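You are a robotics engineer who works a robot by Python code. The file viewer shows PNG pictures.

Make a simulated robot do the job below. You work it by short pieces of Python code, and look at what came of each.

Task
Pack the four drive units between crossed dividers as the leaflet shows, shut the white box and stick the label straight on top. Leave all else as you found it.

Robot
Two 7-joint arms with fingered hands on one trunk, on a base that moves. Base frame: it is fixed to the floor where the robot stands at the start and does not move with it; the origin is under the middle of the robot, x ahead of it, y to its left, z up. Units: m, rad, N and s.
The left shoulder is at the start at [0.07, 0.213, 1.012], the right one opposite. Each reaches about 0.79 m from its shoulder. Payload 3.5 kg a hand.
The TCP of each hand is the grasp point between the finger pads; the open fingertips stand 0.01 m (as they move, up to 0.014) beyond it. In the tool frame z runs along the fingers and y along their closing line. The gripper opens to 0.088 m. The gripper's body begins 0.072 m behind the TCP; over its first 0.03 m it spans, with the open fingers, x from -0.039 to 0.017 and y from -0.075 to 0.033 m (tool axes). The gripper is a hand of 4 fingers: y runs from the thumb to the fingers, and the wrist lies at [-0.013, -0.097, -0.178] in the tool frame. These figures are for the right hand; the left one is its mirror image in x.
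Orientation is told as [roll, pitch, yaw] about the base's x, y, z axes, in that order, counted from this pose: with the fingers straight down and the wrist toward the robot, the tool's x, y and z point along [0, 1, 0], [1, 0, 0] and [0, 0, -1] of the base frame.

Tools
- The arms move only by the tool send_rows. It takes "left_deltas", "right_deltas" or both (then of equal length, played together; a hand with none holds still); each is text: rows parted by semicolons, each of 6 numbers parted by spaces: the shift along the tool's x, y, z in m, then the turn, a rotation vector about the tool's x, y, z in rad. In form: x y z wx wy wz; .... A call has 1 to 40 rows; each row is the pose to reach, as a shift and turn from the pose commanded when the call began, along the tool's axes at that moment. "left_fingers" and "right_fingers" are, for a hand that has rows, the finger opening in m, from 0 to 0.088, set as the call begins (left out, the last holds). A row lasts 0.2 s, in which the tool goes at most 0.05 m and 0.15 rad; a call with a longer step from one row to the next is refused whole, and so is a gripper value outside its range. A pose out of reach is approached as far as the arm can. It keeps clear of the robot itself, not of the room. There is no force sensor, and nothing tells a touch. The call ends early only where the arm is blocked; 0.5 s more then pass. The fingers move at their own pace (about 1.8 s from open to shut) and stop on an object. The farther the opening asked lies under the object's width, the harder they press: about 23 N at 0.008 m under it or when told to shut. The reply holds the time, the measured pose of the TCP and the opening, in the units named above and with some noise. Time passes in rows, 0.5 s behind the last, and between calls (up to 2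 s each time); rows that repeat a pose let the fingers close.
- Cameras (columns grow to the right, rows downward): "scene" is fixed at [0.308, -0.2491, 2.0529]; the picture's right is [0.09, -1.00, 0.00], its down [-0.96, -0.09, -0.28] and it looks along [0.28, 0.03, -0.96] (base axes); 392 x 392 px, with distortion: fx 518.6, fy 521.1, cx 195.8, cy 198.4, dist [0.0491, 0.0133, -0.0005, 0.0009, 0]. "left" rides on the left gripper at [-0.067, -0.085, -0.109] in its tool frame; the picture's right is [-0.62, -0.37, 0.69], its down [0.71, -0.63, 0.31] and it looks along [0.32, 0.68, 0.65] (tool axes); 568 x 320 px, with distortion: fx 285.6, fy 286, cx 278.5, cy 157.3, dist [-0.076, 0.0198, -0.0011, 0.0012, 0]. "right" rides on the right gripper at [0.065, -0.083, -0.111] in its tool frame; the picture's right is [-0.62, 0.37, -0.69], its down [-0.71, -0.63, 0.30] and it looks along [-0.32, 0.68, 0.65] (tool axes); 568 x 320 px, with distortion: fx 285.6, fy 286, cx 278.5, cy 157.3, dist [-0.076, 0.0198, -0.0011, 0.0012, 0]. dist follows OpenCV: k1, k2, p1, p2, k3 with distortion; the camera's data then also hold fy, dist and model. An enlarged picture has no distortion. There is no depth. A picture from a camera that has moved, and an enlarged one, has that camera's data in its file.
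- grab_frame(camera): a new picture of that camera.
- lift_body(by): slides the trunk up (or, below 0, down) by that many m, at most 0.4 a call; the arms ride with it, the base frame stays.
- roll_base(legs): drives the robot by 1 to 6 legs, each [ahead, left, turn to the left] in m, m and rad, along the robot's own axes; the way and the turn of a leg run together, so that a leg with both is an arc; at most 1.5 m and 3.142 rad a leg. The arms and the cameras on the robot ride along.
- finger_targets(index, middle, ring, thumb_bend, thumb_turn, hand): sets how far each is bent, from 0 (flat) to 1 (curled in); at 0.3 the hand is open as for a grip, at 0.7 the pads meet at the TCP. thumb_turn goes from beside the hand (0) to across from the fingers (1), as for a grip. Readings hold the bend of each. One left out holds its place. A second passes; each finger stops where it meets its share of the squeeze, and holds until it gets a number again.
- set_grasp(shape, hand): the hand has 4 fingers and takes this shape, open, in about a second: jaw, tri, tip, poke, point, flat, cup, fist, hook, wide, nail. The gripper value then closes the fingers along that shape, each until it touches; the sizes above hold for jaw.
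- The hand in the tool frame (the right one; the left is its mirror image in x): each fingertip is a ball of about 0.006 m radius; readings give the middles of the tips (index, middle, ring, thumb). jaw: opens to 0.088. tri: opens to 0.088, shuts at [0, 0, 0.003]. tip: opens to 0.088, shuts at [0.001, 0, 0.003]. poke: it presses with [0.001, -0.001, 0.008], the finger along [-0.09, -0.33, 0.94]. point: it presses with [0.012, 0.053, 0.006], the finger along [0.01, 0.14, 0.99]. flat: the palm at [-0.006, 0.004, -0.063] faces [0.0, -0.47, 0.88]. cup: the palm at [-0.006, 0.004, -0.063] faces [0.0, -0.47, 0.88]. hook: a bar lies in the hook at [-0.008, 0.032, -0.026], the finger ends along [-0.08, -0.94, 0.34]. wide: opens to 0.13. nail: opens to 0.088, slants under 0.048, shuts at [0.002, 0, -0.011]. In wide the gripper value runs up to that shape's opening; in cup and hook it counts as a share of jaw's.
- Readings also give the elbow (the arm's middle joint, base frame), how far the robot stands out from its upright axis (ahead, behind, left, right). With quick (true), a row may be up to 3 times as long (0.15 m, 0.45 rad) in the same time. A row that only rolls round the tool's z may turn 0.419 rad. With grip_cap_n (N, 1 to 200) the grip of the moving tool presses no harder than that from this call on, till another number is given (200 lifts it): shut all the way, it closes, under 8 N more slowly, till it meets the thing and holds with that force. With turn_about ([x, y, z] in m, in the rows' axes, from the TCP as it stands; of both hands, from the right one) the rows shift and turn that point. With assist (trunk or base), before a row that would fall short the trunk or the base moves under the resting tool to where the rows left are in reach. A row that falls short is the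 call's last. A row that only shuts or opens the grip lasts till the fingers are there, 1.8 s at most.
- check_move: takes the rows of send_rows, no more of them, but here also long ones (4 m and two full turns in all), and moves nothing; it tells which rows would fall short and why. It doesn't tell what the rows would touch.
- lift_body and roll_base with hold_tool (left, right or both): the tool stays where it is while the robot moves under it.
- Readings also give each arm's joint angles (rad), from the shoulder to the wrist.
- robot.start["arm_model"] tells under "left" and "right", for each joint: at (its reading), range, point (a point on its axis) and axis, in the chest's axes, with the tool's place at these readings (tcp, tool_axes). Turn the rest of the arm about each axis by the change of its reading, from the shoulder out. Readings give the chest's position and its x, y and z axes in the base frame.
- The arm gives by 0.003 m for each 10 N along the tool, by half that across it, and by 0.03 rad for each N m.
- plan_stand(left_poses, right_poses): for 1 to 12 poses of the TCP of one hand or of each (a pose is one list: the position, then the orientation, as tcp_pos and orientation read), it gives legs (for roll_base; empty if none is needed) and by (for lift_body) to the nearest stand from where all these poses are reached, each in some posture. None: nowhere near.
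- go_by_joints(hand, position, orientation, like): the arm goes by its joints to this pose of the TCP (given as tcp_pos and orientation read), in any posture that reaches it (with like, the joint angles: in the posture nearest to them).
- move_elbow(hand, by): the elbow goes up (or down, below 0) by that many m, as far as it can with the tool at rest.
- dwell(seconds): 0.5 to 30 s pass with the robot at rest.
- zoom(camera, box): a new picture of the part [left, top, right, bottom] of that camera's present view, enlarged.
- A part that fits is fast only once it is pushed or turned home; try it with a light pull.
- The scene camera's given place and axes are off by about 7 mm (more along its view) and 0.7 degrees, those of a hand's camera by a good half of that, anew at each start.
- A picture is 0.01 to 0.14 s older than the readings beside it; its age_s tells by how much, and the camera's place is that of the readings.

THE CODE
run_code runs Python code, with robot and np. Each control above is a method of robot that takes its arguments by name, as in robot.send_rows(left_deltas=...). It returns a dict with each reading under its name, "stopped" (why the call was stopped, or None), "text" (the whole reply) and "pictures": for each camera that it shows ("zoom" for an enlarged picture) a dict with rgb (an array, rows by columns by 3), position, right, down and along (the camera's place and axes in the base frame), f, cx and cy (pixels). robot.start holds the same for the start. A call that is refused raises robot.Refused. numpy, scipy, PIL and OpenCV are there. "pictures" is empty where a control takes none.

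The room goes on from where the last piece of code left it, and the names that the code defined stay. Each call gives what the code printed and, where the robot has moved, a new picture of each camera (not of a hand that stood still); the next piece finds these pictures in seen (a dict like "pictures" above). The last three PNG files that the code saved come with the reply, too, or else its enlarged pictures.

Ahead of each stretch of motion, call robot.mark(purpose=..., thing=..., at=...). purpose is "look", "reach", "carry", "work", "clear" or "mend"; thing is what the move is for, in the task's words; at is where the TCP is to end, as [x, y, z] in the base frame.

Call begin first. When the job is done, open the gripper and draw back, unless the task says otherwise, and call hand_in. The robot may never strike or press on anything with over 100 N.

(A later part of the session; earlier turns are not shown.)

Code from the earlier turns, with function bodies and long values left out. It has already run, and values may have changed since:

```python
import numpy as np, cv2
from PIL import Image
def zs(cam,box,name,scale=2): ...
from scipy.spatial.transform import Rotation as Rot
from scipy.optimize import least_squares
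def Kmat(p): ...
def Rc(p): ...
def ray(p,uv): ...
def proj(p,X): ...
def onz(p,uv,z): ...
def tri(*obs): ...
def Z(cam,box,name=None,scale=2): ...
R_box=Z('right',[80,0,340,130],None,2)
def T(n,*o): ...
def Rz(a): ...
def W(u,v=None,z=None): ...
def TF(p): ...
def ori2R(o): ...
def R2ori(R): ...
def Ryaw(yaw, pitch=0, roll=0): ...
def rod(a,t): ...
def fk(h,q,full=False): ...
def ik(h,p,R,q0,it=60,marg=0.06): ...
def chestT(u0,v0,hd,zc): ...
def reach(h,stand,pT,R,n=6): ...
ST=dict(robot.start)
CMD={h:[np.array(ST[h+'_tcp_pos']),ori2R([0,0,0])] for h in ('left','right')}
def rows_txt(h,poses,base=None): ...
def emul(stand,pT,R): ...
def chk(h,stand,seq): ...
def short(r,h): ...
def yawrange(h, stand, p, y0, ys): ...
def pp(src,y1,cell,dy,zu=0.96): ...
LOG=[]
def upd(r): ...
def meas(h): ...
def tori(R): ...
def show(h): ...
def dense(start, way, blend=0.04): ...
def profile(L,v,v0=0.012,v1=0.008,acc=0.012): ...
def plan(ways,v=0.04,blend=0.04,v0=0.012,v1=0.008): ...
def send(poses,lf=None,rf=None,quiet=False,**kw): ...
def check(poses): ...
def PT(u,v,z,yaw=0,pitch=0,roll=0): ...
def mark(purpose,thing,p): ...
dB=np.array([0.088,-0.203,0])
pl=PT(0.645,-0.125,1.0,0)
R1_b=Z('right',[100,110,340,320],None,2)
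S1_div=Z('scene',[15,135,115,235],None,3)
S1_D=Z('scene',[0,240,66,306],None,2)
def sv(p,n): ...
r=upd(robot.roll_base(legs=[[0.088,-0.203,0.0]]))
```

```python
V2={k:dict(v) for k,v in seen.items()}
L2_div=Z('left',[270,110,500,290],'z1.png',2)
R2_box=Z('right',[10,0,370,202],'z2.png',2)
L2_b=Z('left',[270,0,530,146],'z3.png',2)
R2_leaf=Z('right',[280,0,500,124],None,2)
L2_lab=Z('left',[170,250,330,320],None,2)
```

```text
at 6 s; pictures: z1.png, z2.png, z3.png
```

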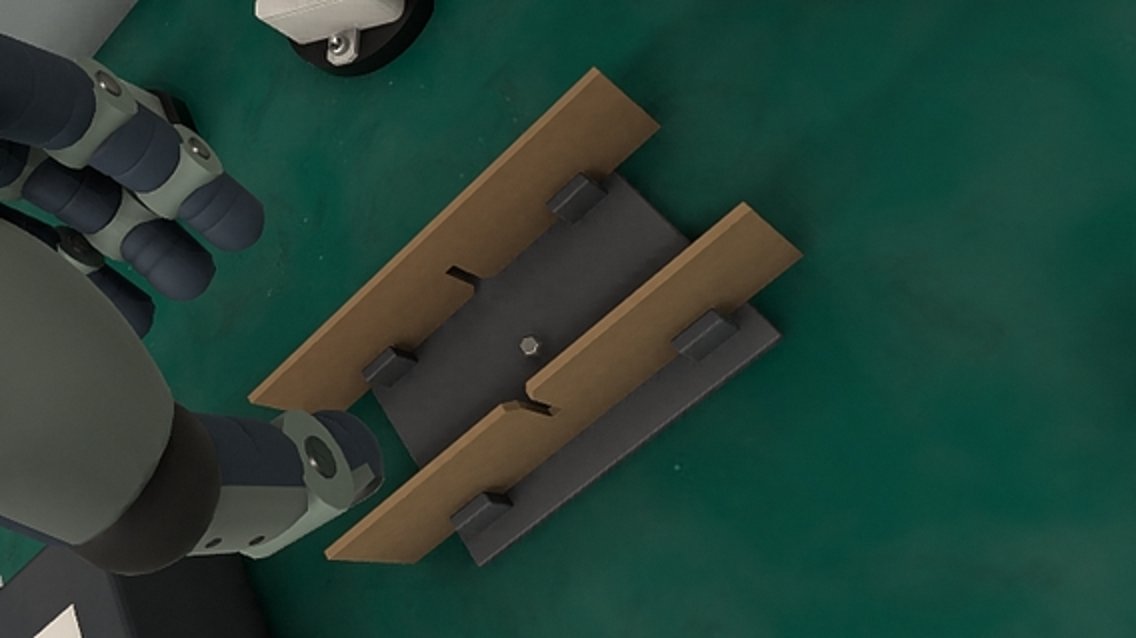

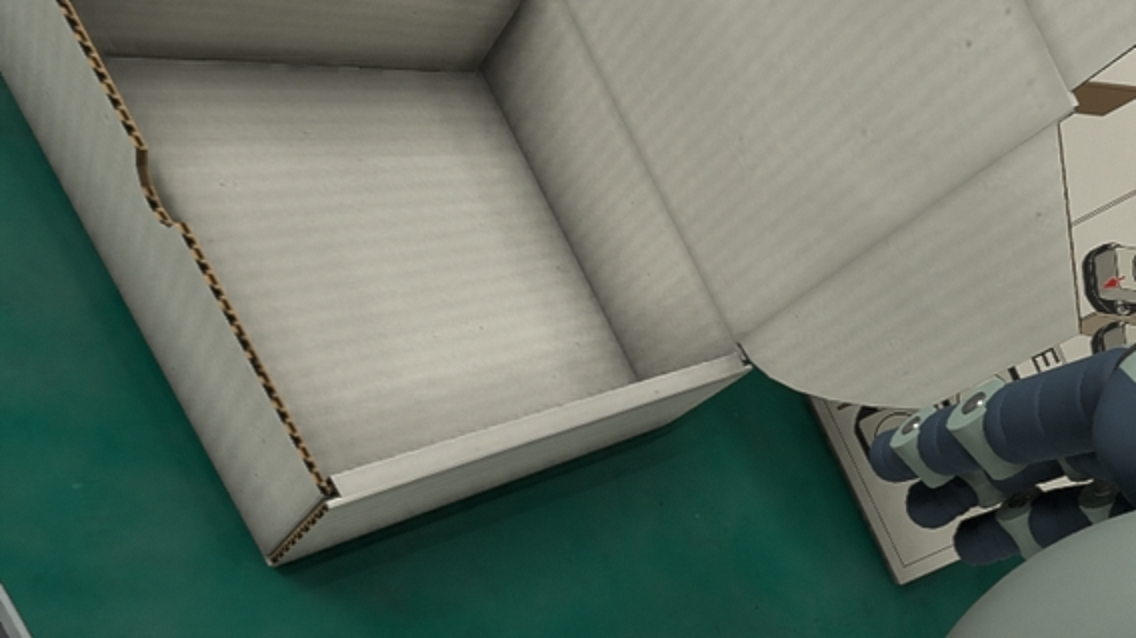

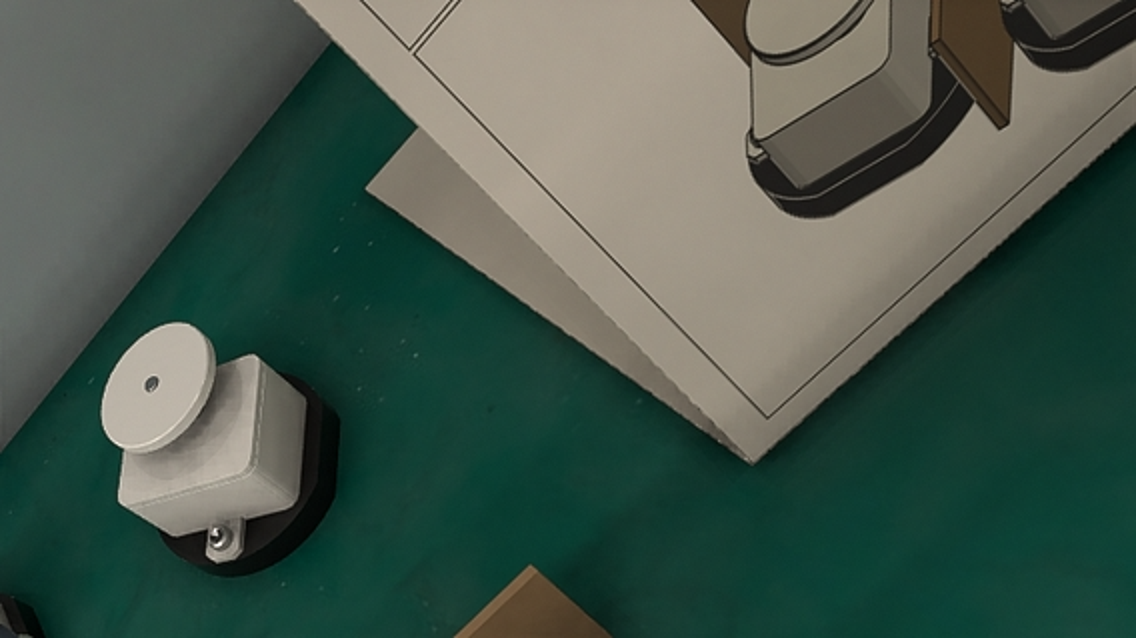

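```python
PIC={}
def reg(name,p,cam,pose): PIC[name]=(p,cam,pose)
for n in 'S_box S_div S_all S_BC S_A S_leaf S1_div S1_D'.split(): reg(n,globals()[n],'scene',None)
for n in 'L_box L_div L_u'.split(): reg(n,globals()[n],'left','L0')
reg('R_box',R_box,'right','R0')
for n in 'L1_lab L1_div L1_lab2'.split(): reg(n,globals()[n],'left','L1')
for n in 'R1_a R1_b R1_c'.split(): reg(n,globals()[n],'right','R1')
for n in 'L2_div L2_b L2_lab'.split(): reg(n,globals()[n],'left','L2')
for n in 'R2_box R2_leaf'.split(): reg(n,globals()[n],'right','R2')
OBS={
'shaftA':dict(S_A=(343,365),L_u=(468,329),R1_a=(322,337)),
'shaftB':dict(S_BC=(859,481),R1_a=(711,84),L2_b=(151,384)),
'shaftC':dict(S_BC=(83,536),L1_div=(109,156)),
'bolt':dict(S1_div=(597,519),L1_div=(959,209),L2_div=(528,344)),
'sp1':dict(S1_div=(697,758),L2_div=(677,467),L_div=(669,470),R1_a=(246,90)),
'leafIn':dict(L2_b=(768,417),L_box=(243,445),R1_a=(571,348),S_leaf=(63,901)),
'leafInR':dict(R_box=(965,231),R2_box=(903,567),S_box=(1160,49)),
'bBRt':dict(S_box=(893,343),R_box=(824,62),R2_box=(752,368)),
'bFRt':dict(S_box=(1027,856),R_box=(708,373),R2_box=(328,503)),
'bFRb':dict(S_box=(1002,903),R_box=(577,474),R2_box=(272,566)),
'bFLt':dict(S_box=(414,994),R1_b=(345,198)),
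'bFLb':dict(S_box=(430,1031),R1_b=(278,250)),
'bBLt':dict(S_box=(300,470),L_box=(476,264),R1_a=(583,514)),
'bBLi':dict(S_box=(352,530),R1_b=(622,120),R2_box=(482,69)),
'bBRi':dict(S_box=(853,422),R_box=(694,162)),
'wLt':dict(S_box=(95,352),L_box=(87,146),R1_a=(851,144)),
'wLc':dict(S_box=(123,430),L_box=(266,292),R1_a=(664,277)),
'wRt':dict(S_box=(1089,137),R2_box=(1080,333)),
'wRc':dict(S_box=(1064,230),R_box=(1064,37)),
'lidR':dict(S_box=(889,141),R2_box=(1076,103)),
'lidL':dict(S_box=(294,266),R1_a=(1057,305)),
'scrAR':dict(S_A=(541,343),R1_a=(326,492),L_u=(595,231)),
'scrAL':dict(S_A=(270,468),L_u=(511,466),R1_a=(212,340)),
'd1TR':dict(S1_div=(947,497),L2_div=(745,204),L_div=(617,191),R1_a=(451,168)),
'd1BR':dict(S1_div=(993,580),L2_div=(803,256),L_div=(721,238),R1_a=(377,239)),
'd1TL':dict(S1_div=(174,665),L2_div=(327,555),L1_div=(726,449)),
'd1BL':dict(S1_div=(251,741),L2_div=(414,564),L1_div=(779,540)),
'd2TR':dict(S1_div=(901,230),L2_div=(595,68),L_div=(501,110),R1_a=(550,165)),
'd2BR':dict(S1_div=(945,320),L2_div=(661,127),L_div=(601,156),R1_a=(480,232)),
'd2TL':dict(S1_div=(136,393),L2_div=(249,400),L1_div=(523,324)),
'd2BL':dict(S1_div=(212,478),L1_div=(589,417)),
'rkFL':dict(S1_div=(354,780),L2_div=(480,567),L1_div=(908,512)),
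'rkFR':dict(S1_div=(912,661),L2_div=(781,336),L_div=(722,315)),
}
CAL={c:np.zeros(6) for c in('scene','left','right')}; PZ={}; PTS={}
def corr(p,cam,pose=None,cal=None,pz=None):
    c=(cal or CAL)[cam].copy()
    if pose is not None: c=c+(pz if pz is not None else PZ).get(pose,0)
    R=Rc(p); U,_,Vt=np.linalg.svd(R); R=U@Vt
    q=dict(p); q['position']=np.array(p['position'])+R@c[:3]; R2=R@Rot.from_rotvec(c[3:]).as_matrix()
    q['right'],q['down'],q['along']=R2.T; return q
def C(n): return corr(*PIC[n])
def pinproj(p,X):
    Xc=(X-p['position'])@Rc(p); return np.stack([p['f']*Xc[...,0]/Xc[...,2]+p['cx'],p.get('fy',p['f'])*Xc[...,1]/Xc[...,2]+p['cy']],-1)
EXTRA=[]
def BA(sp=0.0005,sr=0.0015,verbose=True):
    global CAL,PZ
    names=list(OBS); poses=sorted({PIC[k][2] for n in names for k in OBS[n] if PIC[k][2]})
    X0=np.array([tri(*[(C(k),uv) for k,uv in OBS[n].items()])[0] for n in names])
    by={}
    for i,n in enumerate(names):
        for k,uv in OBS[n].items(): by.setdefault(k,[]).append((i,uv))
    cams=['scene','left','right']
    sig=np.r_[[.006,.006,.01]+[.009]*3,([.003]*3+[.005]*3)*2,([sp]*3+[sr]*3)*len(poses)]
    def unpack(x):
        cal={c:x[6*i:6*i+6] for i,c in enumerate(cams)}; pz={q:x[18+6*i:24+6*i] for i,q in enumerate(poses)}
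        return cal,pz,x[len(sig):].reshape(-1,3)
    def res(x,det=False):
        cal,pz,X=unpack(x); o=[x[:len(sig)]/sig];D=[]
        for k,l in by.items():
            p=corr(*PIC[k],cal=cal,pz=pz); e=pinproj(p,X[[i for i,_ in l]])-np.array([uv for _,uv in l]); o.append(e.ravel()/1.5)
            if det: D+=[(names[i],k,ee.round(1)) for (i,_),ee in zip(l,e)]
        for f in EXTRA: o.append(np.atleast_1d(f(cal,pz,dict(zip(names,X)))))
        return D if det else np.concatenate(o)
    x0=np.r_[np.concatenate([CAL[c] for c in cams]),np.concatenate([PZ.get(q,np.zeros(6)) for q in poses]),X0.ravel()]
    s=least_squares(res,x0,loss='soft_l1',f_scale=2.0,x_scale=1e-3)
    CAL,PZ,X=unpack(s.x); PTS.update(zip(names,X))
    cov=np.linalg.inv(s.jac.T@s.jac); sd=np.sqrt(np.diag(cov))
    if verbose:
        for i,c in enumerate(cams): print(c,(CAL[c][:3]*1e3).round(1),np.degrees(CAL[c][3:]).round(2),'sd',(sd[6*i:6*i+3]*1e3).round(1),np.degrees(sd[6*i+3:6*i+6]).round(2))
        for q in poses: print(q,(PZ[q][:3]*1e3).round(1),np.degrees(PZ[q][3:]).round(2))
        D=res(s.x,True); print('rms',np.sqrt(np.mean([d[2]**2 for d in D])),[d for d in D if abs(d[2]).max()>3])
    return dict(zip(names,sd[len(sig):].reshape(-1,3)))
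sd=BA()
for n in OBS: print(n,TF(PTS[n]),(sd[n]*1e3).round(1))
```

```text
scene [1.8 1.4 5. ] [ 0.1  -0.16  0.6 ] sd [3.4 4.1 3.7] [0.2  0.15 0.14]
left [-5.7  1.6 -2.6] [-0.35 -0.32 -0.22] sd [2.2 1.7 2.1] [0.19 0.19 0.15]
right [-1.2  2.   3.5] [-0.25 -0.21 -0.41] sd [2.  2.1 2.1] [0.19 0.18 0.15]
L0 [-0.4  0.6  0.1] [-0.07 -0.08  0.05]
L1 [0.1 0.2 0.1] [-0.03 -0.01 -0.  ]
L2 [ 0.2 -0.9 -0.2] [ 0.07  0.06 -0.07]
R0 [0.2 0.2 0.1] [-0.11  0.05  0.02]
R1 [0.1 0.  0.1] [ 0.04 -0.03 -0.06]
R2 [-0.3 -0.1 -0.1] [ 0.03 -0.03  0.01]
rms 0.7237057413065064 []
shaftA [ 0.5642 -0.2436  0.8575] [1.7 1.8 3. ]
shaftB [ 0.8775 -0.1501  0.8578] [2.3 2.3 3.2]
shaftC [ 0.9006 -0.0035  0.8587] [2.3 2.5 3.3]
bolt [ 0.6976 -0.1059  0.8021] [1.9 2.  3. ]
sp1 [ 0.6424 -0.1166  0.7948] [1.8 1.9 3.2]
leafIn [ 0.7369 -0.2516  0.8076] [2.1 2.  3.1]
leafInR [ 0.7259 -0.6562  0.8058] [2.7 2.5 3.5]
bBRt [ 0.6192 -0.5256  0.8698] [2.1 2.  3.1]
bFRt [ 0.4421 -0.523   0.8698] [1.8 1.9 3. ]
bFRb [ 0.4434 -0.5227  0.7965] [1.9 2.  3.3]
bFLt [ 0.4444 -0.3251  0.8698] [1.8 1.8 4.5]
bFLb [ 0.4445 -0.327   0.8014] [2.  1.8 6.1]
bBLt [ 0.6215 -0.3272  0.8707] [1.9 1.9 3. ]
bBLi [ 0.6197 -0.339   0.8011] [2.  1.9 3.2]
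bBRi [ 0.6186 -0.5166  0.798 ] [2.3 2.1 3.4]
wLt [ 0.6214 -0.2778  1.0122] [1.8 1.8 2.7]
wLc [ 0.6211 -0.2778  0.9437] [1.8 1.8 2.8]
wRt [ 0.6189 -0.5752  1.0116] [2.1 2.1 2.8]
wRc [ 0.617 -0.575  0.944] [2.1 2.1 3. ]
lidR [ 0.6196 -0.5125  1.0411] [2.  2.  2.7]
lidL [ 0.6219 -0.3396  1.0416] [1.8 1.9 2.7]
scrAR [ 0.5716 -0.2814  0.8147] [1.8 1.8 3.2]
scrAL [ 0.559  -0.2215  0.8148] [1.7 1.8 3.2]
d1TR [ 0.6665 -0.1856  0.8502] [1.8 1.9 3. ]
d1BR [ 0.6651 -0.1854  0.7993] [1.9 1.9 3.2]
d1TL [ 0.6685 -0.0253  0.8494] [1.8 2.  2.9]
d1BL [ 0.6668 -0.0256  0.7996] [1.8 2.  3. ]
d2TR [ 0.7271 -0.1865  0.8495] [2.  2.  3.1]
d2BR [ 0.7258 -0.1864  0.7993] [2.1 2.  3.3]
d2TL [ 0.7286 -0.0262  0.8501] [1.9 2.1 3. ]
d2BL [ 0.7272 -0.0263  0.7995] [2.  2.1 3.2]
rkFL [ 0.6534 -0.0453  0.7978] [1.8 2.  3. ]
rkFR [ 0.6524 -0.165   0.7967] [1.9 1.9 3.4]
at 6 s; pictures: none, as the robot has not moved
```

```python
def tipsW(h,st=None):
    st=st or ST; p=np.array(st[h+'_tcp_pos']);R=ori2R(st[h+'_orientation']); return p+np.array(st[h+'_fingertips'])@R.T
def draw_balls(p,Xs,r=0.006,img=None,col=(255,255,0)):
    img=p['rgb'].copy() if img is None else img
    for X in Xs:
        d=X-p['position'];L=np.linalg.norm(d);d/=L;a=np.cross(d,[0,0,1]);a/=np.linalg.norm(a);b=np.cross(d,a)
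        t=np.linspace(0,2*np.pi,40); uv=pinproj(p,X+r*(np.outer(np.cos(t),a)+np.outer(np.sin(t),b)))
        cv2.polylines(img,[(uv*16).round().astype(np.int32)],True,col,1,cv2.LINE_AA,4)
    return img
def bright(img,g=0.6): return (255*(img/255.)**g).astype(np.uint8)
L2_f=Z('left',[215,130,375,280],None,3); reg('L2_f',L2_f,'left','L2')
R2_f=Z('right',[180,110,380,320],None,3); reg('R2_f',R2_f,'right','R2')
ST2=dict(ST)
for n,h,f in(('L2_f','left','z1.png'),('R2_f','right','z2.png')):
    p=corr(PIC[n][0],h); im=draw_balls(p,tipsW(h),img=bright(p['rgb'])); print(pinproj(p,tipsW(h)))
    Image.fromarray(im).save(f)
```

```text
[[ 829.3303  255.0981]
 [ 738.3949  354.0727]
 [ 618.0637  429.2866]
 [1011.8434  696.2142]]
[[ 907.2774  143.98  ]
 [ 964.2452  214.6239]
 [1034.839   275.3119]
 [ 573.2531  832.0394]]
at 6 s; pictures: z1.png, z2.png
```

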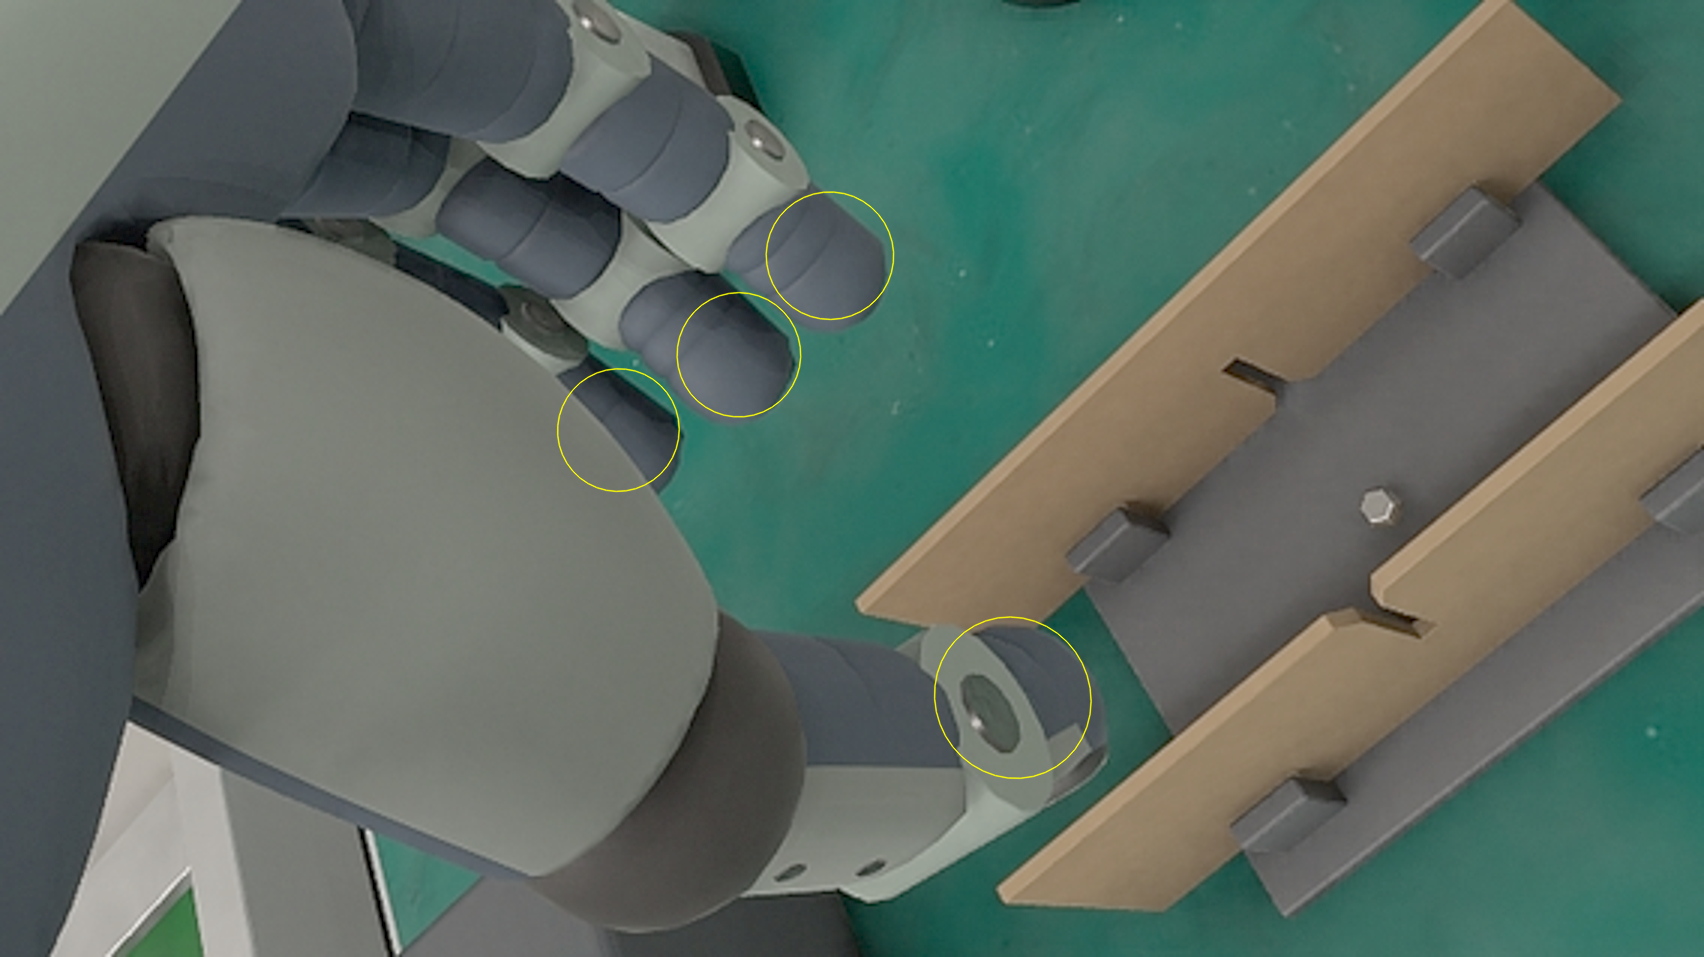

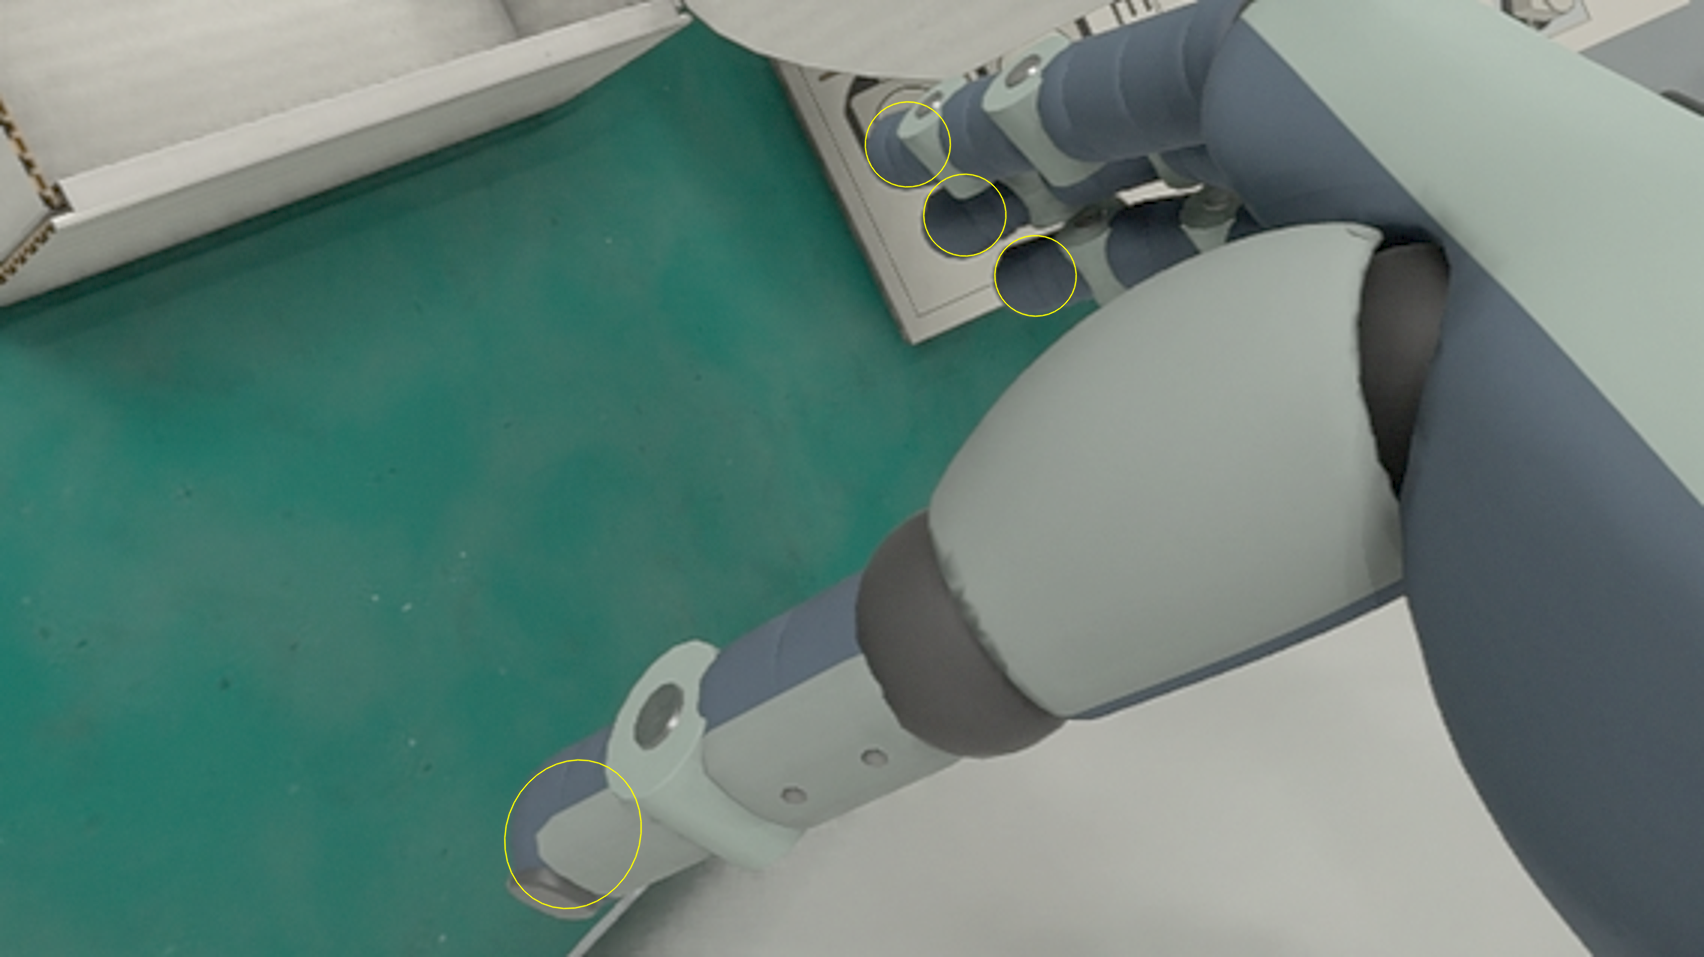

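```python
TIPOBS=[('L2_f',tipsW('left',ST2)[[0,1,3]],[(823,264),(732,360),(1020,705)],[4,4,8]),('R2_f',tipsW('right',ST2),[(906,146),(964,217),(1035,277),(574,833)],[3,3,3,6])]
def tipres(cal,pz,X):
    o=[]
    for k,Xs,uv,s in TIPOBS:
        p=corr(PIC[k][0],PIC[k][1],cal=cal); o.append(((pinproj(p,Xs)-np.array(uv))/np.array(s)[:,None]).ravel())
    return np.concatenate(o)
def levelres(cal,pz,X):
    z=lambda *n:np.array([X[a][2] for a in n]); f=lambda a:(a-a.mean())/0.0006
    return np.r_[f(z('shaftA','shaftB','shaftC')),f(z('bBRt','bFRt','bBLt','bFLt')),f(z('d1TR','d1TL','d2TR','d2TL')),f(z('leafIn','leafInR'))]
EXTRA[:]=[tipres,levelres]
sd=BA()
TH=np.radians(17.68); RT=Rz(TH)
for n in OBS: print(n,TF(PTS[n]),(sd[n]*1e3).round(1))
CMD['left']=list(meas('left')); CMD['right']=list(meas('right'))
CMD['left'][1]=ori2R([0,0,ST['left_orientation'][2]+0.004]); CMD['right'][1]=ori2R([0,0,ST['right_orientation'][2]+0.001])
show('left')
```

```text
scene [1.4 1.5 6. ] [ 0.1  -0.13  0.64] sd [2.9 3.8 2.1] [0.18 0.14 0.1 ]
left [-5.4  0.8 -2.1] [-0.38 -0.25 -0.18] sd [0.6 0.5 1.1] [0.16 0.18 0.12]
right [-1.2  1.6  3.4] [-0.31 -0.2  -0.4 ] sd [0.5 0.5 0.8] [0.15 0.15 0.13]
L0 [-0.6  0.8  0.1] [-0.08 -0.1   0.05]
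L1 [0.1 0.2 0.1] [-0.04 -0.01 -0.01]
L2 [ 0.2 -0.8 -0.3] [ 0.07  0.06 -0.06]
R0 [0.2 0.2 0.1] [-0.1   0.06  0.02]
R1 [0.1 0.1 0.2] [ 0.01 -0.04 -0.06]
R2 [-0.3 -0.1 -0.2] [ 0.03 -0.03  0.01]
rms 0.734279692397023 []
shaftA [ 0.5668 -0.2378  0.8575] [0.9 0.6 1.4]
shaftB [ 0.8791 -0.1412  0.8574] [1.5 1.2 1.4]
shaftC [0.9011 0.0057 0.8576] [1.5 1.4 1.5]
bolt [ 0.6988 -0.0989  0.8018] [1.1 1.  1.5]
sp1 [ 0.6437 -0.1101  0.7945] [1.1 0.9 1.8]
leafIn [ 0.7397 -0.2441  0.807 ] [1.3 0.9 1.6]
leafInR [ 0.732  -0.6482  0.8068] [2.  1.1 1.6]
bBRt [ 0.6243 -0.5189  0.8704] [1.4 0.8 1.3]
bFRt [ 0.4475 -0.5181  0.8704] [1.  0.6 1.2]
bFRb [ 0.4487 -0.5178  0.7972] [1.2 0.7 1.7]
bFLt [ 0.4477 -0.3204  0.8704] [0.9 0.6 1.3]
bFLb [ 0.4481 -0.3223  0.801 ] [1.5 0.8 5.1]
bBLt [ 0.6249 -0.3208  0.8705] [1.2 0.6 1.2]
bBLi [ 0.623  -0.3326  0.8014] [1.4 0.8 1.8]
bBRi [ 0.6237 -0.5099  0.7988] [1.6 0.8 1.9]
wLt [ 0.6242 -0.2714  1.0121] [1.  0.6 0.9]
wLc [ 0.6239 -0.2714  0.9437] [1.1 0.6 1.2]
wRt [ 0.6246 -0.5684  1.012 ] [1.4 0.7 1.1]
wRc [ 0.6226 -0.5683  0.9445] [1.4 0.7 1.3]
lidR [ 0.6246 -0.5058  1.0414] [1.3 0.7 1. ]
lidL [ 0.6254 -0.333   1.0415] [1.1 0.7 0.9]
scrAR [ 0.5746 -0.2755  0.8146] [1.1 0.7 1.8]
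scrAL [ 0.5614 -0.2158  0.8147] [1.  0.7 1.9]
d1TR [ 0.6687 -0.1788  0.8497] [1.  0.8 1.3]
d1BR [ 0.6671 -0.1786  0.799 ] [1.2 0.8 1.7]
d1TL [ 0.6689 -0.0186  0.8493] [1.  1.  1.3]
d1BL [ 0.6672 -0.019   0.7993] [1.1 1.  1.6]
d2TR [ 0.729  -0.1791  0.8494] [1.2 0.8 1.4]
d2BR [ 0.7279 -0.179   0.7989] [1.4 1.  1.9]
d2TL [ 0.7291 -0.0189  0.8496] [1.1 1.1 1.3]
d2BL [ 0.7276 -0.019   0.7991] [1.3 1.1 1.8]
rkFL [ 0.6541 -0.0388  0.7976] [1.  1.  1.6]
rkFR [ 0.6543 -0.1584  0.7963] [1.2 0.9 2.2]
left T [ 0.6414 -0.1163  0.9995] rpy [-0.1  0.3  0.7] gap 0.0333 | err mm [0. 0. 0.] deg [-0.1  0.3 -0.2] | elbow [0.328 0.046 1.231] q [ 2.65  0.55  0.66  1.6   1.06 -0.26 -0.36]
at 6 s; pictures: none, as the robot has not moved
```

```python
def chkseq(h,way):
    r=robot.check_move(**{h+'_deltas':rows_txt(h,way)}); return r.get(h+' hand would fall short','ok')
print(chkseq('left',[PT(.729,-.081,.9),PT(.729,-.081,.843),PT(.729,-.081,.92),PT(.687,-.099,.92,-90),PT(.687,-.099,.843,-90),PT(.687,-.099,.95,-90),PT(.554,-.25,.95,-90),PT(.554,-.42,.95,-90),PT(.554,-.42,.843,-90)]))
g=PT(.7291,-.081,.843)
ps=plan({'left':[PT(.7291,-.081,.90),g]},v=0.035,v1=0.006)
c=check(ps);print(c)
if c==['ok']:
    mark('reach','slot-down divider',g[0]); r=send(ps)
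    L3=Z('left',[215,110,475,290],'z1.png',2); reg('L3',L3,'left','L3'); ST3=dict(ST)
```

```text
ok
['ok']
rows 9 clock 7.9
left T [ 0.7293 -0.0823  0.8424] rpy [ 0.   0.3 -0.4] gap 0.0333 | err mm [ 0.2 -1.3 -0.6] deg [ 0.   0.3 -0.4] | elbow [0.404 0.039 1.148] q [ 2.23  0.59  0.54  1.38  0.71 -0.08 -0.48]
at 8 s; pictures: scene, left, z1.png
```

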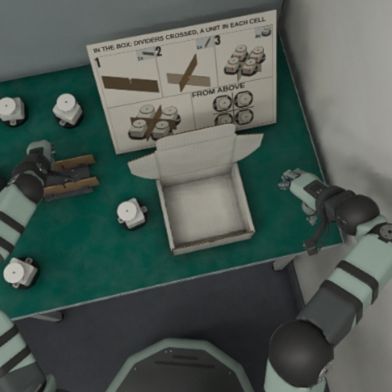

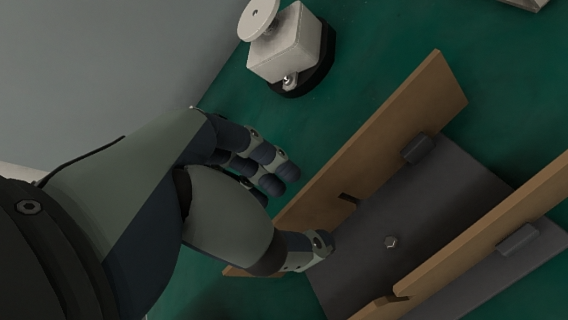

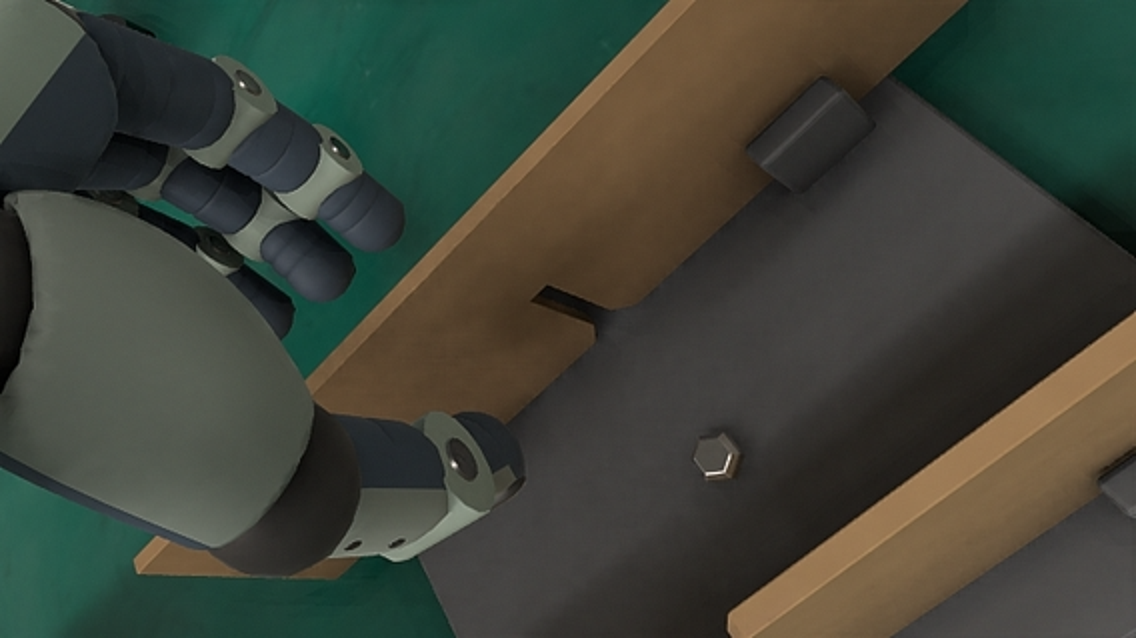

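```python
L3b=Z('left',[330,20,568,154],None,2); reg('L3b',L3b,'left','L3')
L3c=Z('left',[330,190,568,320],None,2); reg('L3c',L3c,'left','L3')
def onplane(p,uv,n,d):
    o,v=ray(p,uv); n=np.array(n,float); return o+v*(d-n@o)/(n@v)
EU,EV,EZ=RT.T
for uv in [(530,299),(548,285),(593,324),(596,343),(612,308),(637,304),(135,561),(138,574),(338,578)]:
    print(uv,TF(onplane(C('L3'),uv,EU,0.7276)))
print(pinproj(C('L3'),np.array([PTS['bolt'],PTS['d2TL'],PTS['d2BL']])))
print(pinproj(C('L3b'),np.array([PTS['d2TR'],PTS['d2BR']])))
sv(L3b,'z1.png');sv(L3c,'z2.png')
```

```text
(530, 299) [ 0.7276 -0.0969  0.8218]
(548, 285) [ 0.7276 -0.1006  0.821 ]
(593, 324) [ 0.7276 -0.0966  0.8013]
(596, 343) [ 0.7276 -0.0931  0.7953]
(612, 308) [ 0.7276 -0.1011  0.8008]
(637, 304) [ 0.7276 -0.1037  0.7956]
(135, 561) [ 0.7276 -0.0211  0.85  ]
(138, 574) [ 0.7276 -0.0173  0.8469]
(338, 578) [ 0.7276 -0.0179  0.7965]
[[702.6904 449.6409]
 [127.9513 560.7695]
 [332.7434 574.6277]]
[[470.9675 149.932 ]
 [618.028  394.2582]]
at 8 s; pictures: z1.png, z2.png
```

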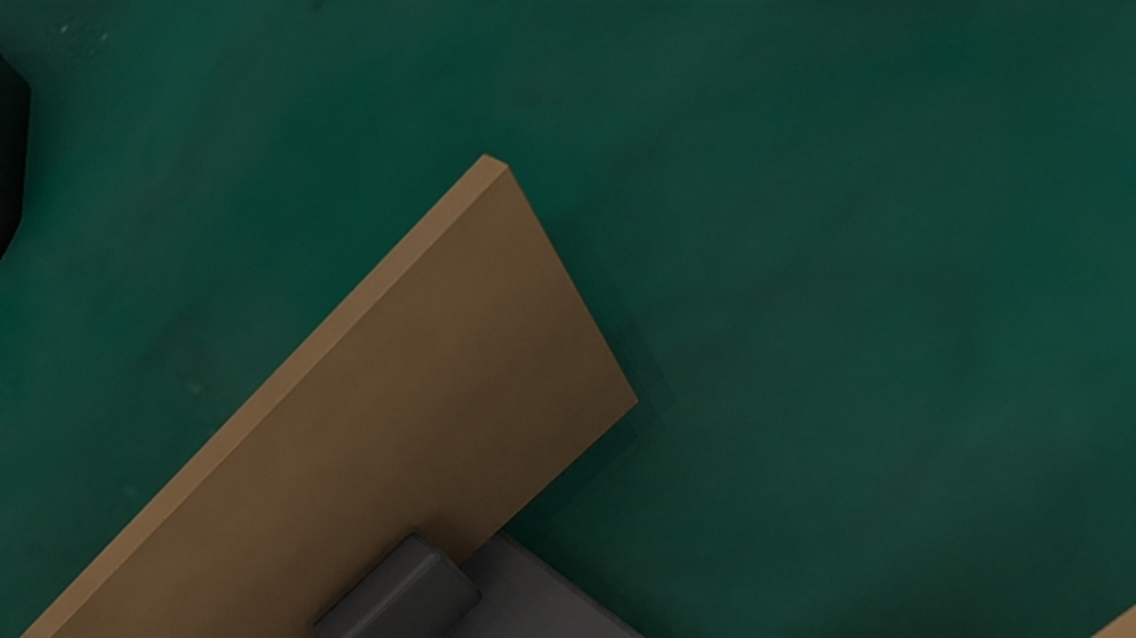

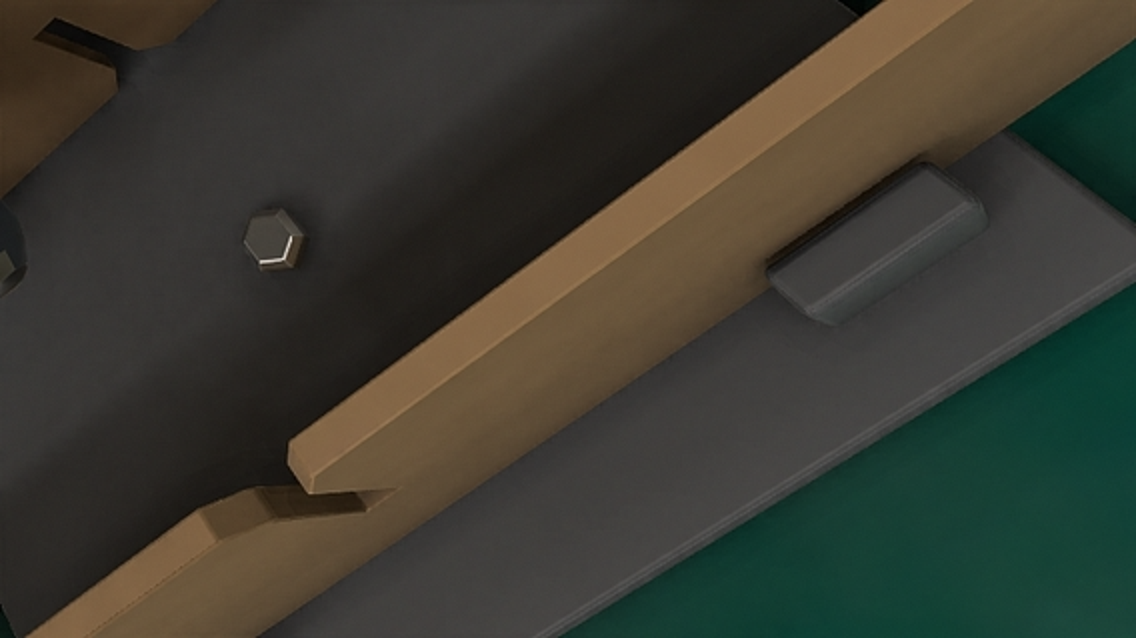

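```python
OBS['bolt']['L3']=(714,455); OBS['d2TL']['L3']=(136,567); OBS['d2BL']['L3']=(338,578); OBS['d2TR']['L3b']=(496,159); OBS['d2BR']['L3b']=(638,401)
L3d=Z('left',[200,0,400,112],'z1.png',2); reg('L3d',L3d,'left','L3')
print(pinproj(C('L3d'),PTS['shaftB']))
sd=BA(sp=0.001,sr=0.003)
for n in ['bolt','d1TR','d1TL','d2TR','d2TL','d2BR','d2BL','shaftA','shaftB','bFRt']: print(n,TF(PTS[n]),(sd[n]*1e3).round(1))
print(ST['text'])
```

```text
[305.2986  81.9898]
scene [0.3 0.5 6.1] [ 0.03 -0.06  0.67] sd [3.  3.8 2.6] [0.18 0.14 0.12]
left [-5.9  0.9 -1.9] [-0.37 -0.08 -0.19] sd [0.6 0.6 1.3] [0.17 0.17 0.15]
right [-1.3  1.5  3.1] [-0.33 -0.19 -0.37] sd [0.5 0.6 0.9] [0.17 0.16 0.16]
L0 [-0.4  1.  -0.1] [-0.04 -0.12  0.11]
L1 [0.5 0.4 0.2] [-0.05 -0.02 -0.04]
L2 [ 0.2 -0.8 -0.6] [ 0.03  0.08 -0.04]
L3 [-1.  -0.6  0.2] [-0.05 -0.01 -0.11]
R0 [0.2 0.1 0.2] [-0.16  0.07  0.  ]
R1 [0.2 0.3 0.5] [-0.01 -0.11 -0.13]
R2 [-0.8  0.1 -0.4] [ 0.01 -0.04  0.01]
rms 0.7042304978197167 []
bolt [ 0.6983 -0.0993  0.8017] [1.2 1.1 1.7]
d1TR [ 0.6682 -0.179   0.8494] [1.1 0.9 1.5]
d1TL [ 0.6684 -0.0189  0.8491] [1.1 1.2 1.5]
d2TR [ 0.7283 -0.1795  0.849 ] [1.2 0.9 1.4]
d2TL [ 0.7284 -0.0192  0.8493] [1.1 1.2 1.4]
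d2BR [ 0.727  -0.1794  0.7989] [1.3 1.  1.7]
d2BL [ 0.7271 -0.0195  0.7991] [1.2 1.3 1.7]
shaftA [ 0.5664 -0.238   0.8571] [1.  0.8 1.5]
shaftB [ 0.8785 -0.1416  0.8569] [1.6 1.3 1.6]
bFRt [ 0.4468 -0.5181  0.8706] [1.2 0.8 1.4]
clock: 7.9
left_tcp_pos: [0.7198, 0.1431, 0.8424]
left_orientation: [0.0, 0.006, 0.301]
left_finger_gap: 0.0333
left_shape: jaw
left_bend: [0.54, 0.54, 0.54, 0.55, 1.0]
left_fingertips: [[-0.0047, 0.0226, 0.0033], [0.0093, 0.0229, 0.0036], [0.0233, 0.0245, -0.0002], [0.0007, -0.0233, 0.0026]]
left_joint angles: [2.231, 0.592, 0.543, 1.375, 0.71, -0.08, -0.475]
left_elbow: [0.3729, 0.1595, 1.1484]
right_tcp_pos: [0.6149, -0.4291, 1.0209]
right_orientation: [-0.002, 0.002, 0.672]
right_finger_gap: 0.0873
right_shape: jaw
right_bend: [0.3, 0.3, 0.3, 0.3, 0.97]
right_fingertips: [[0.0053, 0.0482, 0.0015], [-0.0094, 0.0497, 0.0029], [-0.0236, 0.0502, 0.0002], [0.0001, -0.0496, 0.0009]]
right_joint angles: [2.655, -0.134, -0.71, 1.536, -1.223, -0.456, -0.169]
right_elbow: [0.3124, -0.3989, 1.2602]
left joints allow a turn about the tool's z of: [1.396, -1.047]
trunk travel left (down, up): [-0.575, 0.265]
robot x, y, heading: [0.0871, -0.2081, 0.008]
stands out: [0.686, 0.265, 0.44, 0.382]
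chest position: [0.0895, -0.2055, 1.0123]
chest axes: [[1.0, 0.0046, -0.0035], [-0.0046, 1.0, -0.0006], [0.0035, 0.0006, 1.0]]
at 8 s; pictures: z1.png
```

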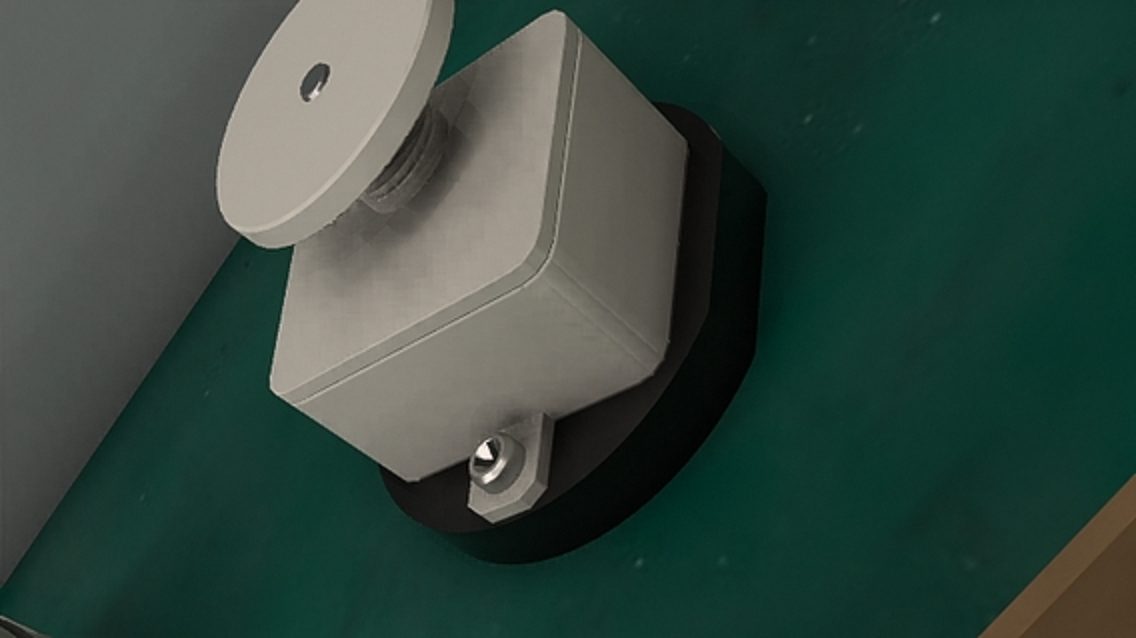

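```python
OBS['shaftB']['L3d']=(315,81)
sd=BA(sp=0.001,sr=0.003,verbose=False)
def toolpose(k,st):
    p,cam,pose=PIC[k]; a=corr(p,cam); b=corr(p,cam,pose); dR=Rc(b)@Rc(a).T
    return b['position']+dR@(np.array(st[cam+'_tcp_pos'])-a['position']),dR@ori2R(st[cam+'_orientation'])
tp,tR=toolpose('L3',ST3); print(TF(tp),tori(tR))
for n in('d2TL','d2TR'): print(n,tR.T@(PTS[n]-tp))
mid=tR.T@((PTS['d2TL']+PTS['d2TR'])/2-tp)
g=(CMD['left'][0]+CMD['left'][1]@np.array([0,mid[1]+0.0004,0]),Ryaw(0.3))
r=send({'left':[g]},lf=0.0,grip_cap_n=12)
print(ST['left_fingertips'],ST['left_bend'])
```

```text
[ 0.73  -0.082  0.843] [-0.0343  0.3905 -0.3176]
d2TL [ 0.0627 -0.0021 -0.0063]
d2TR [-0.0975 -0.0014 -0.006 ]
rows 1 clock 8.5
left T [ 0.7295 -0.0816  0.8444] rpy [-0.1  0.3  0.1] gap 0.0232 | err mm [ 1.7 -0.6  1.4] deg [-0.1  0.3 -0.2] | elbow [0.399 0.039 1.145] q [ 2.23  0.59  0.54  1.38  0.72 -0.08 -0.47]
[[-0.005, 0.0172, 0.0032], [0.0087, 0.0174, 0.004], [0.0234, 0.0181, 0.0001], [0.0004, -0.0181, 0.0028]] [0.6, 0.59, 0.59, 0.61, 1.0]
at 9 s; pictures: scene, left
```

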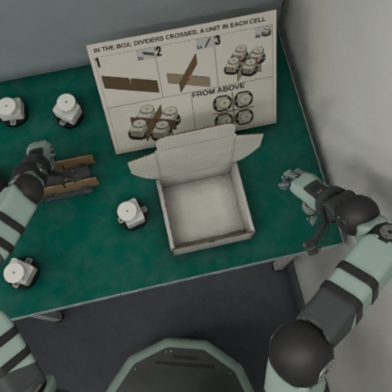

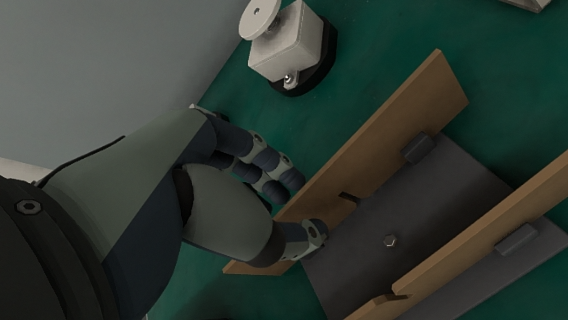

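```python
def grip(h,gap,**kw):
    r=upd(robot.send_rows(**{h+'_deltas':'0 0 0 0 0 0',h+'_fingers':gap},**kw)); LOG.append(r['text'])
    print('clock',ST['clock'],r['stopped']); show(h); print(ST[h+'_fingertips'],ST[h+'_bend']); return r
r=grip('left',0.0)
L4=Z('left',[215,110,475,290],'z1.png',2); reg('L4',L4,'left','L4'); ST4=dict(ST)
```

```text
clock 9.8 None
left T [ 0.7293 -0.0816  0.8443] rpy [-0.1  0.3  0. ] gap 0.0 | err mm [ 1.5 -0.6  1.3] deg [-0.1  0.3 -0.3] | elbow [0.399 0.039 1.145] q [ 2.23  0.59  0.54  1.38  0.72 -0.08 -0.47]
[[-0.005, 0.0033, 0.005], [0.009, 0.005, 0.0033], [0.0243, 0.0044, 0.0009], [-0.0003, -0.0073, 0.0029]] [0.69, 0.71, 0.7, 0.7, 1.0]
at 10 s; pictures: scene, left, z1.png
```

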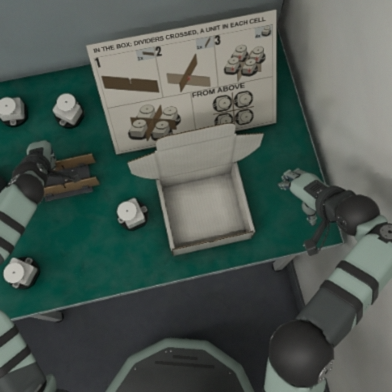

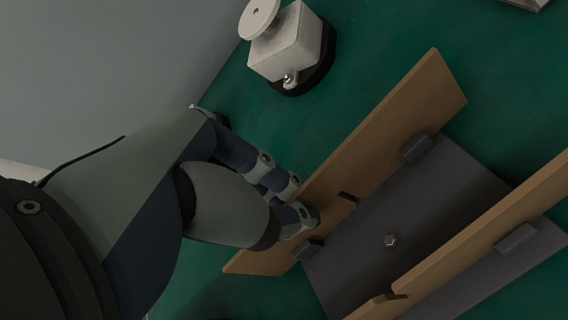

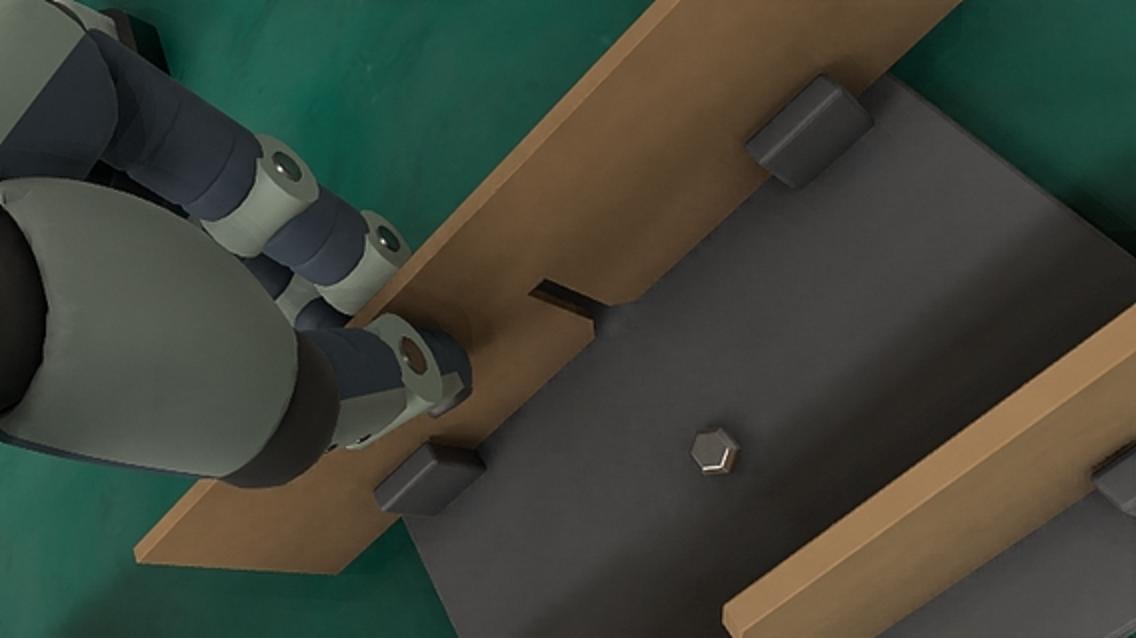

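```python
OBS['labTR']=dict(L1_lab=(502,113),L2_div=(73,604))
print('label corner',TF(tri((C('L1_lab'),(502,113)),(C('L2_div'),(73,604)))[0]))
c0=TF(CMD['left'][0])
g=PT(.6684+.0174,-.0985,.905,-90)
ps=plan({'left':[PT(c0[0]+.0005,c0[1],.915,0.3),g]},v=0.035,blend=0.015,v0=0.006)
c=check(ps);print(c)
if c==['ok']:
    mark('carry','slot-down divider',W(.6858,-.0985,.844)); r=send(ps)
    print(ST['left_fingertips'])
    L5=Z('left',[190,20,568,320],'z1.png',3); reg('L5',L5,'left','L5'); ST5=dict(ST)
    S5=Z('scene',[15,135,115,235],'z2.png',3); reg('S5',S5,'scene',None)
```

```text
label corner [0.7044 0.0715 0.8699]
['ok']
rows 19 clock 14.0
left T [ 0.6873 -0.098   0.9056] rpy [ -0.3   0.1 -90.4] gap 0.0 | err mm [1.5 0.5 0.6] deg [ 0.1  0.3 -0.4] | elbow [0.41  0.041 1.129] q [ 2.17  0.6   0.42  0.91  0.11 -1.27 -1.64]
[[-0.0052, 0.0047, 0.0043], [0.009, 0.005, 0.0033], [0.0224, 0.0008, 0.0003], [-0.0007, -0.0068, 0.0033]]
at 14 s; pictures: scene, left, z1.png, z2.png
```

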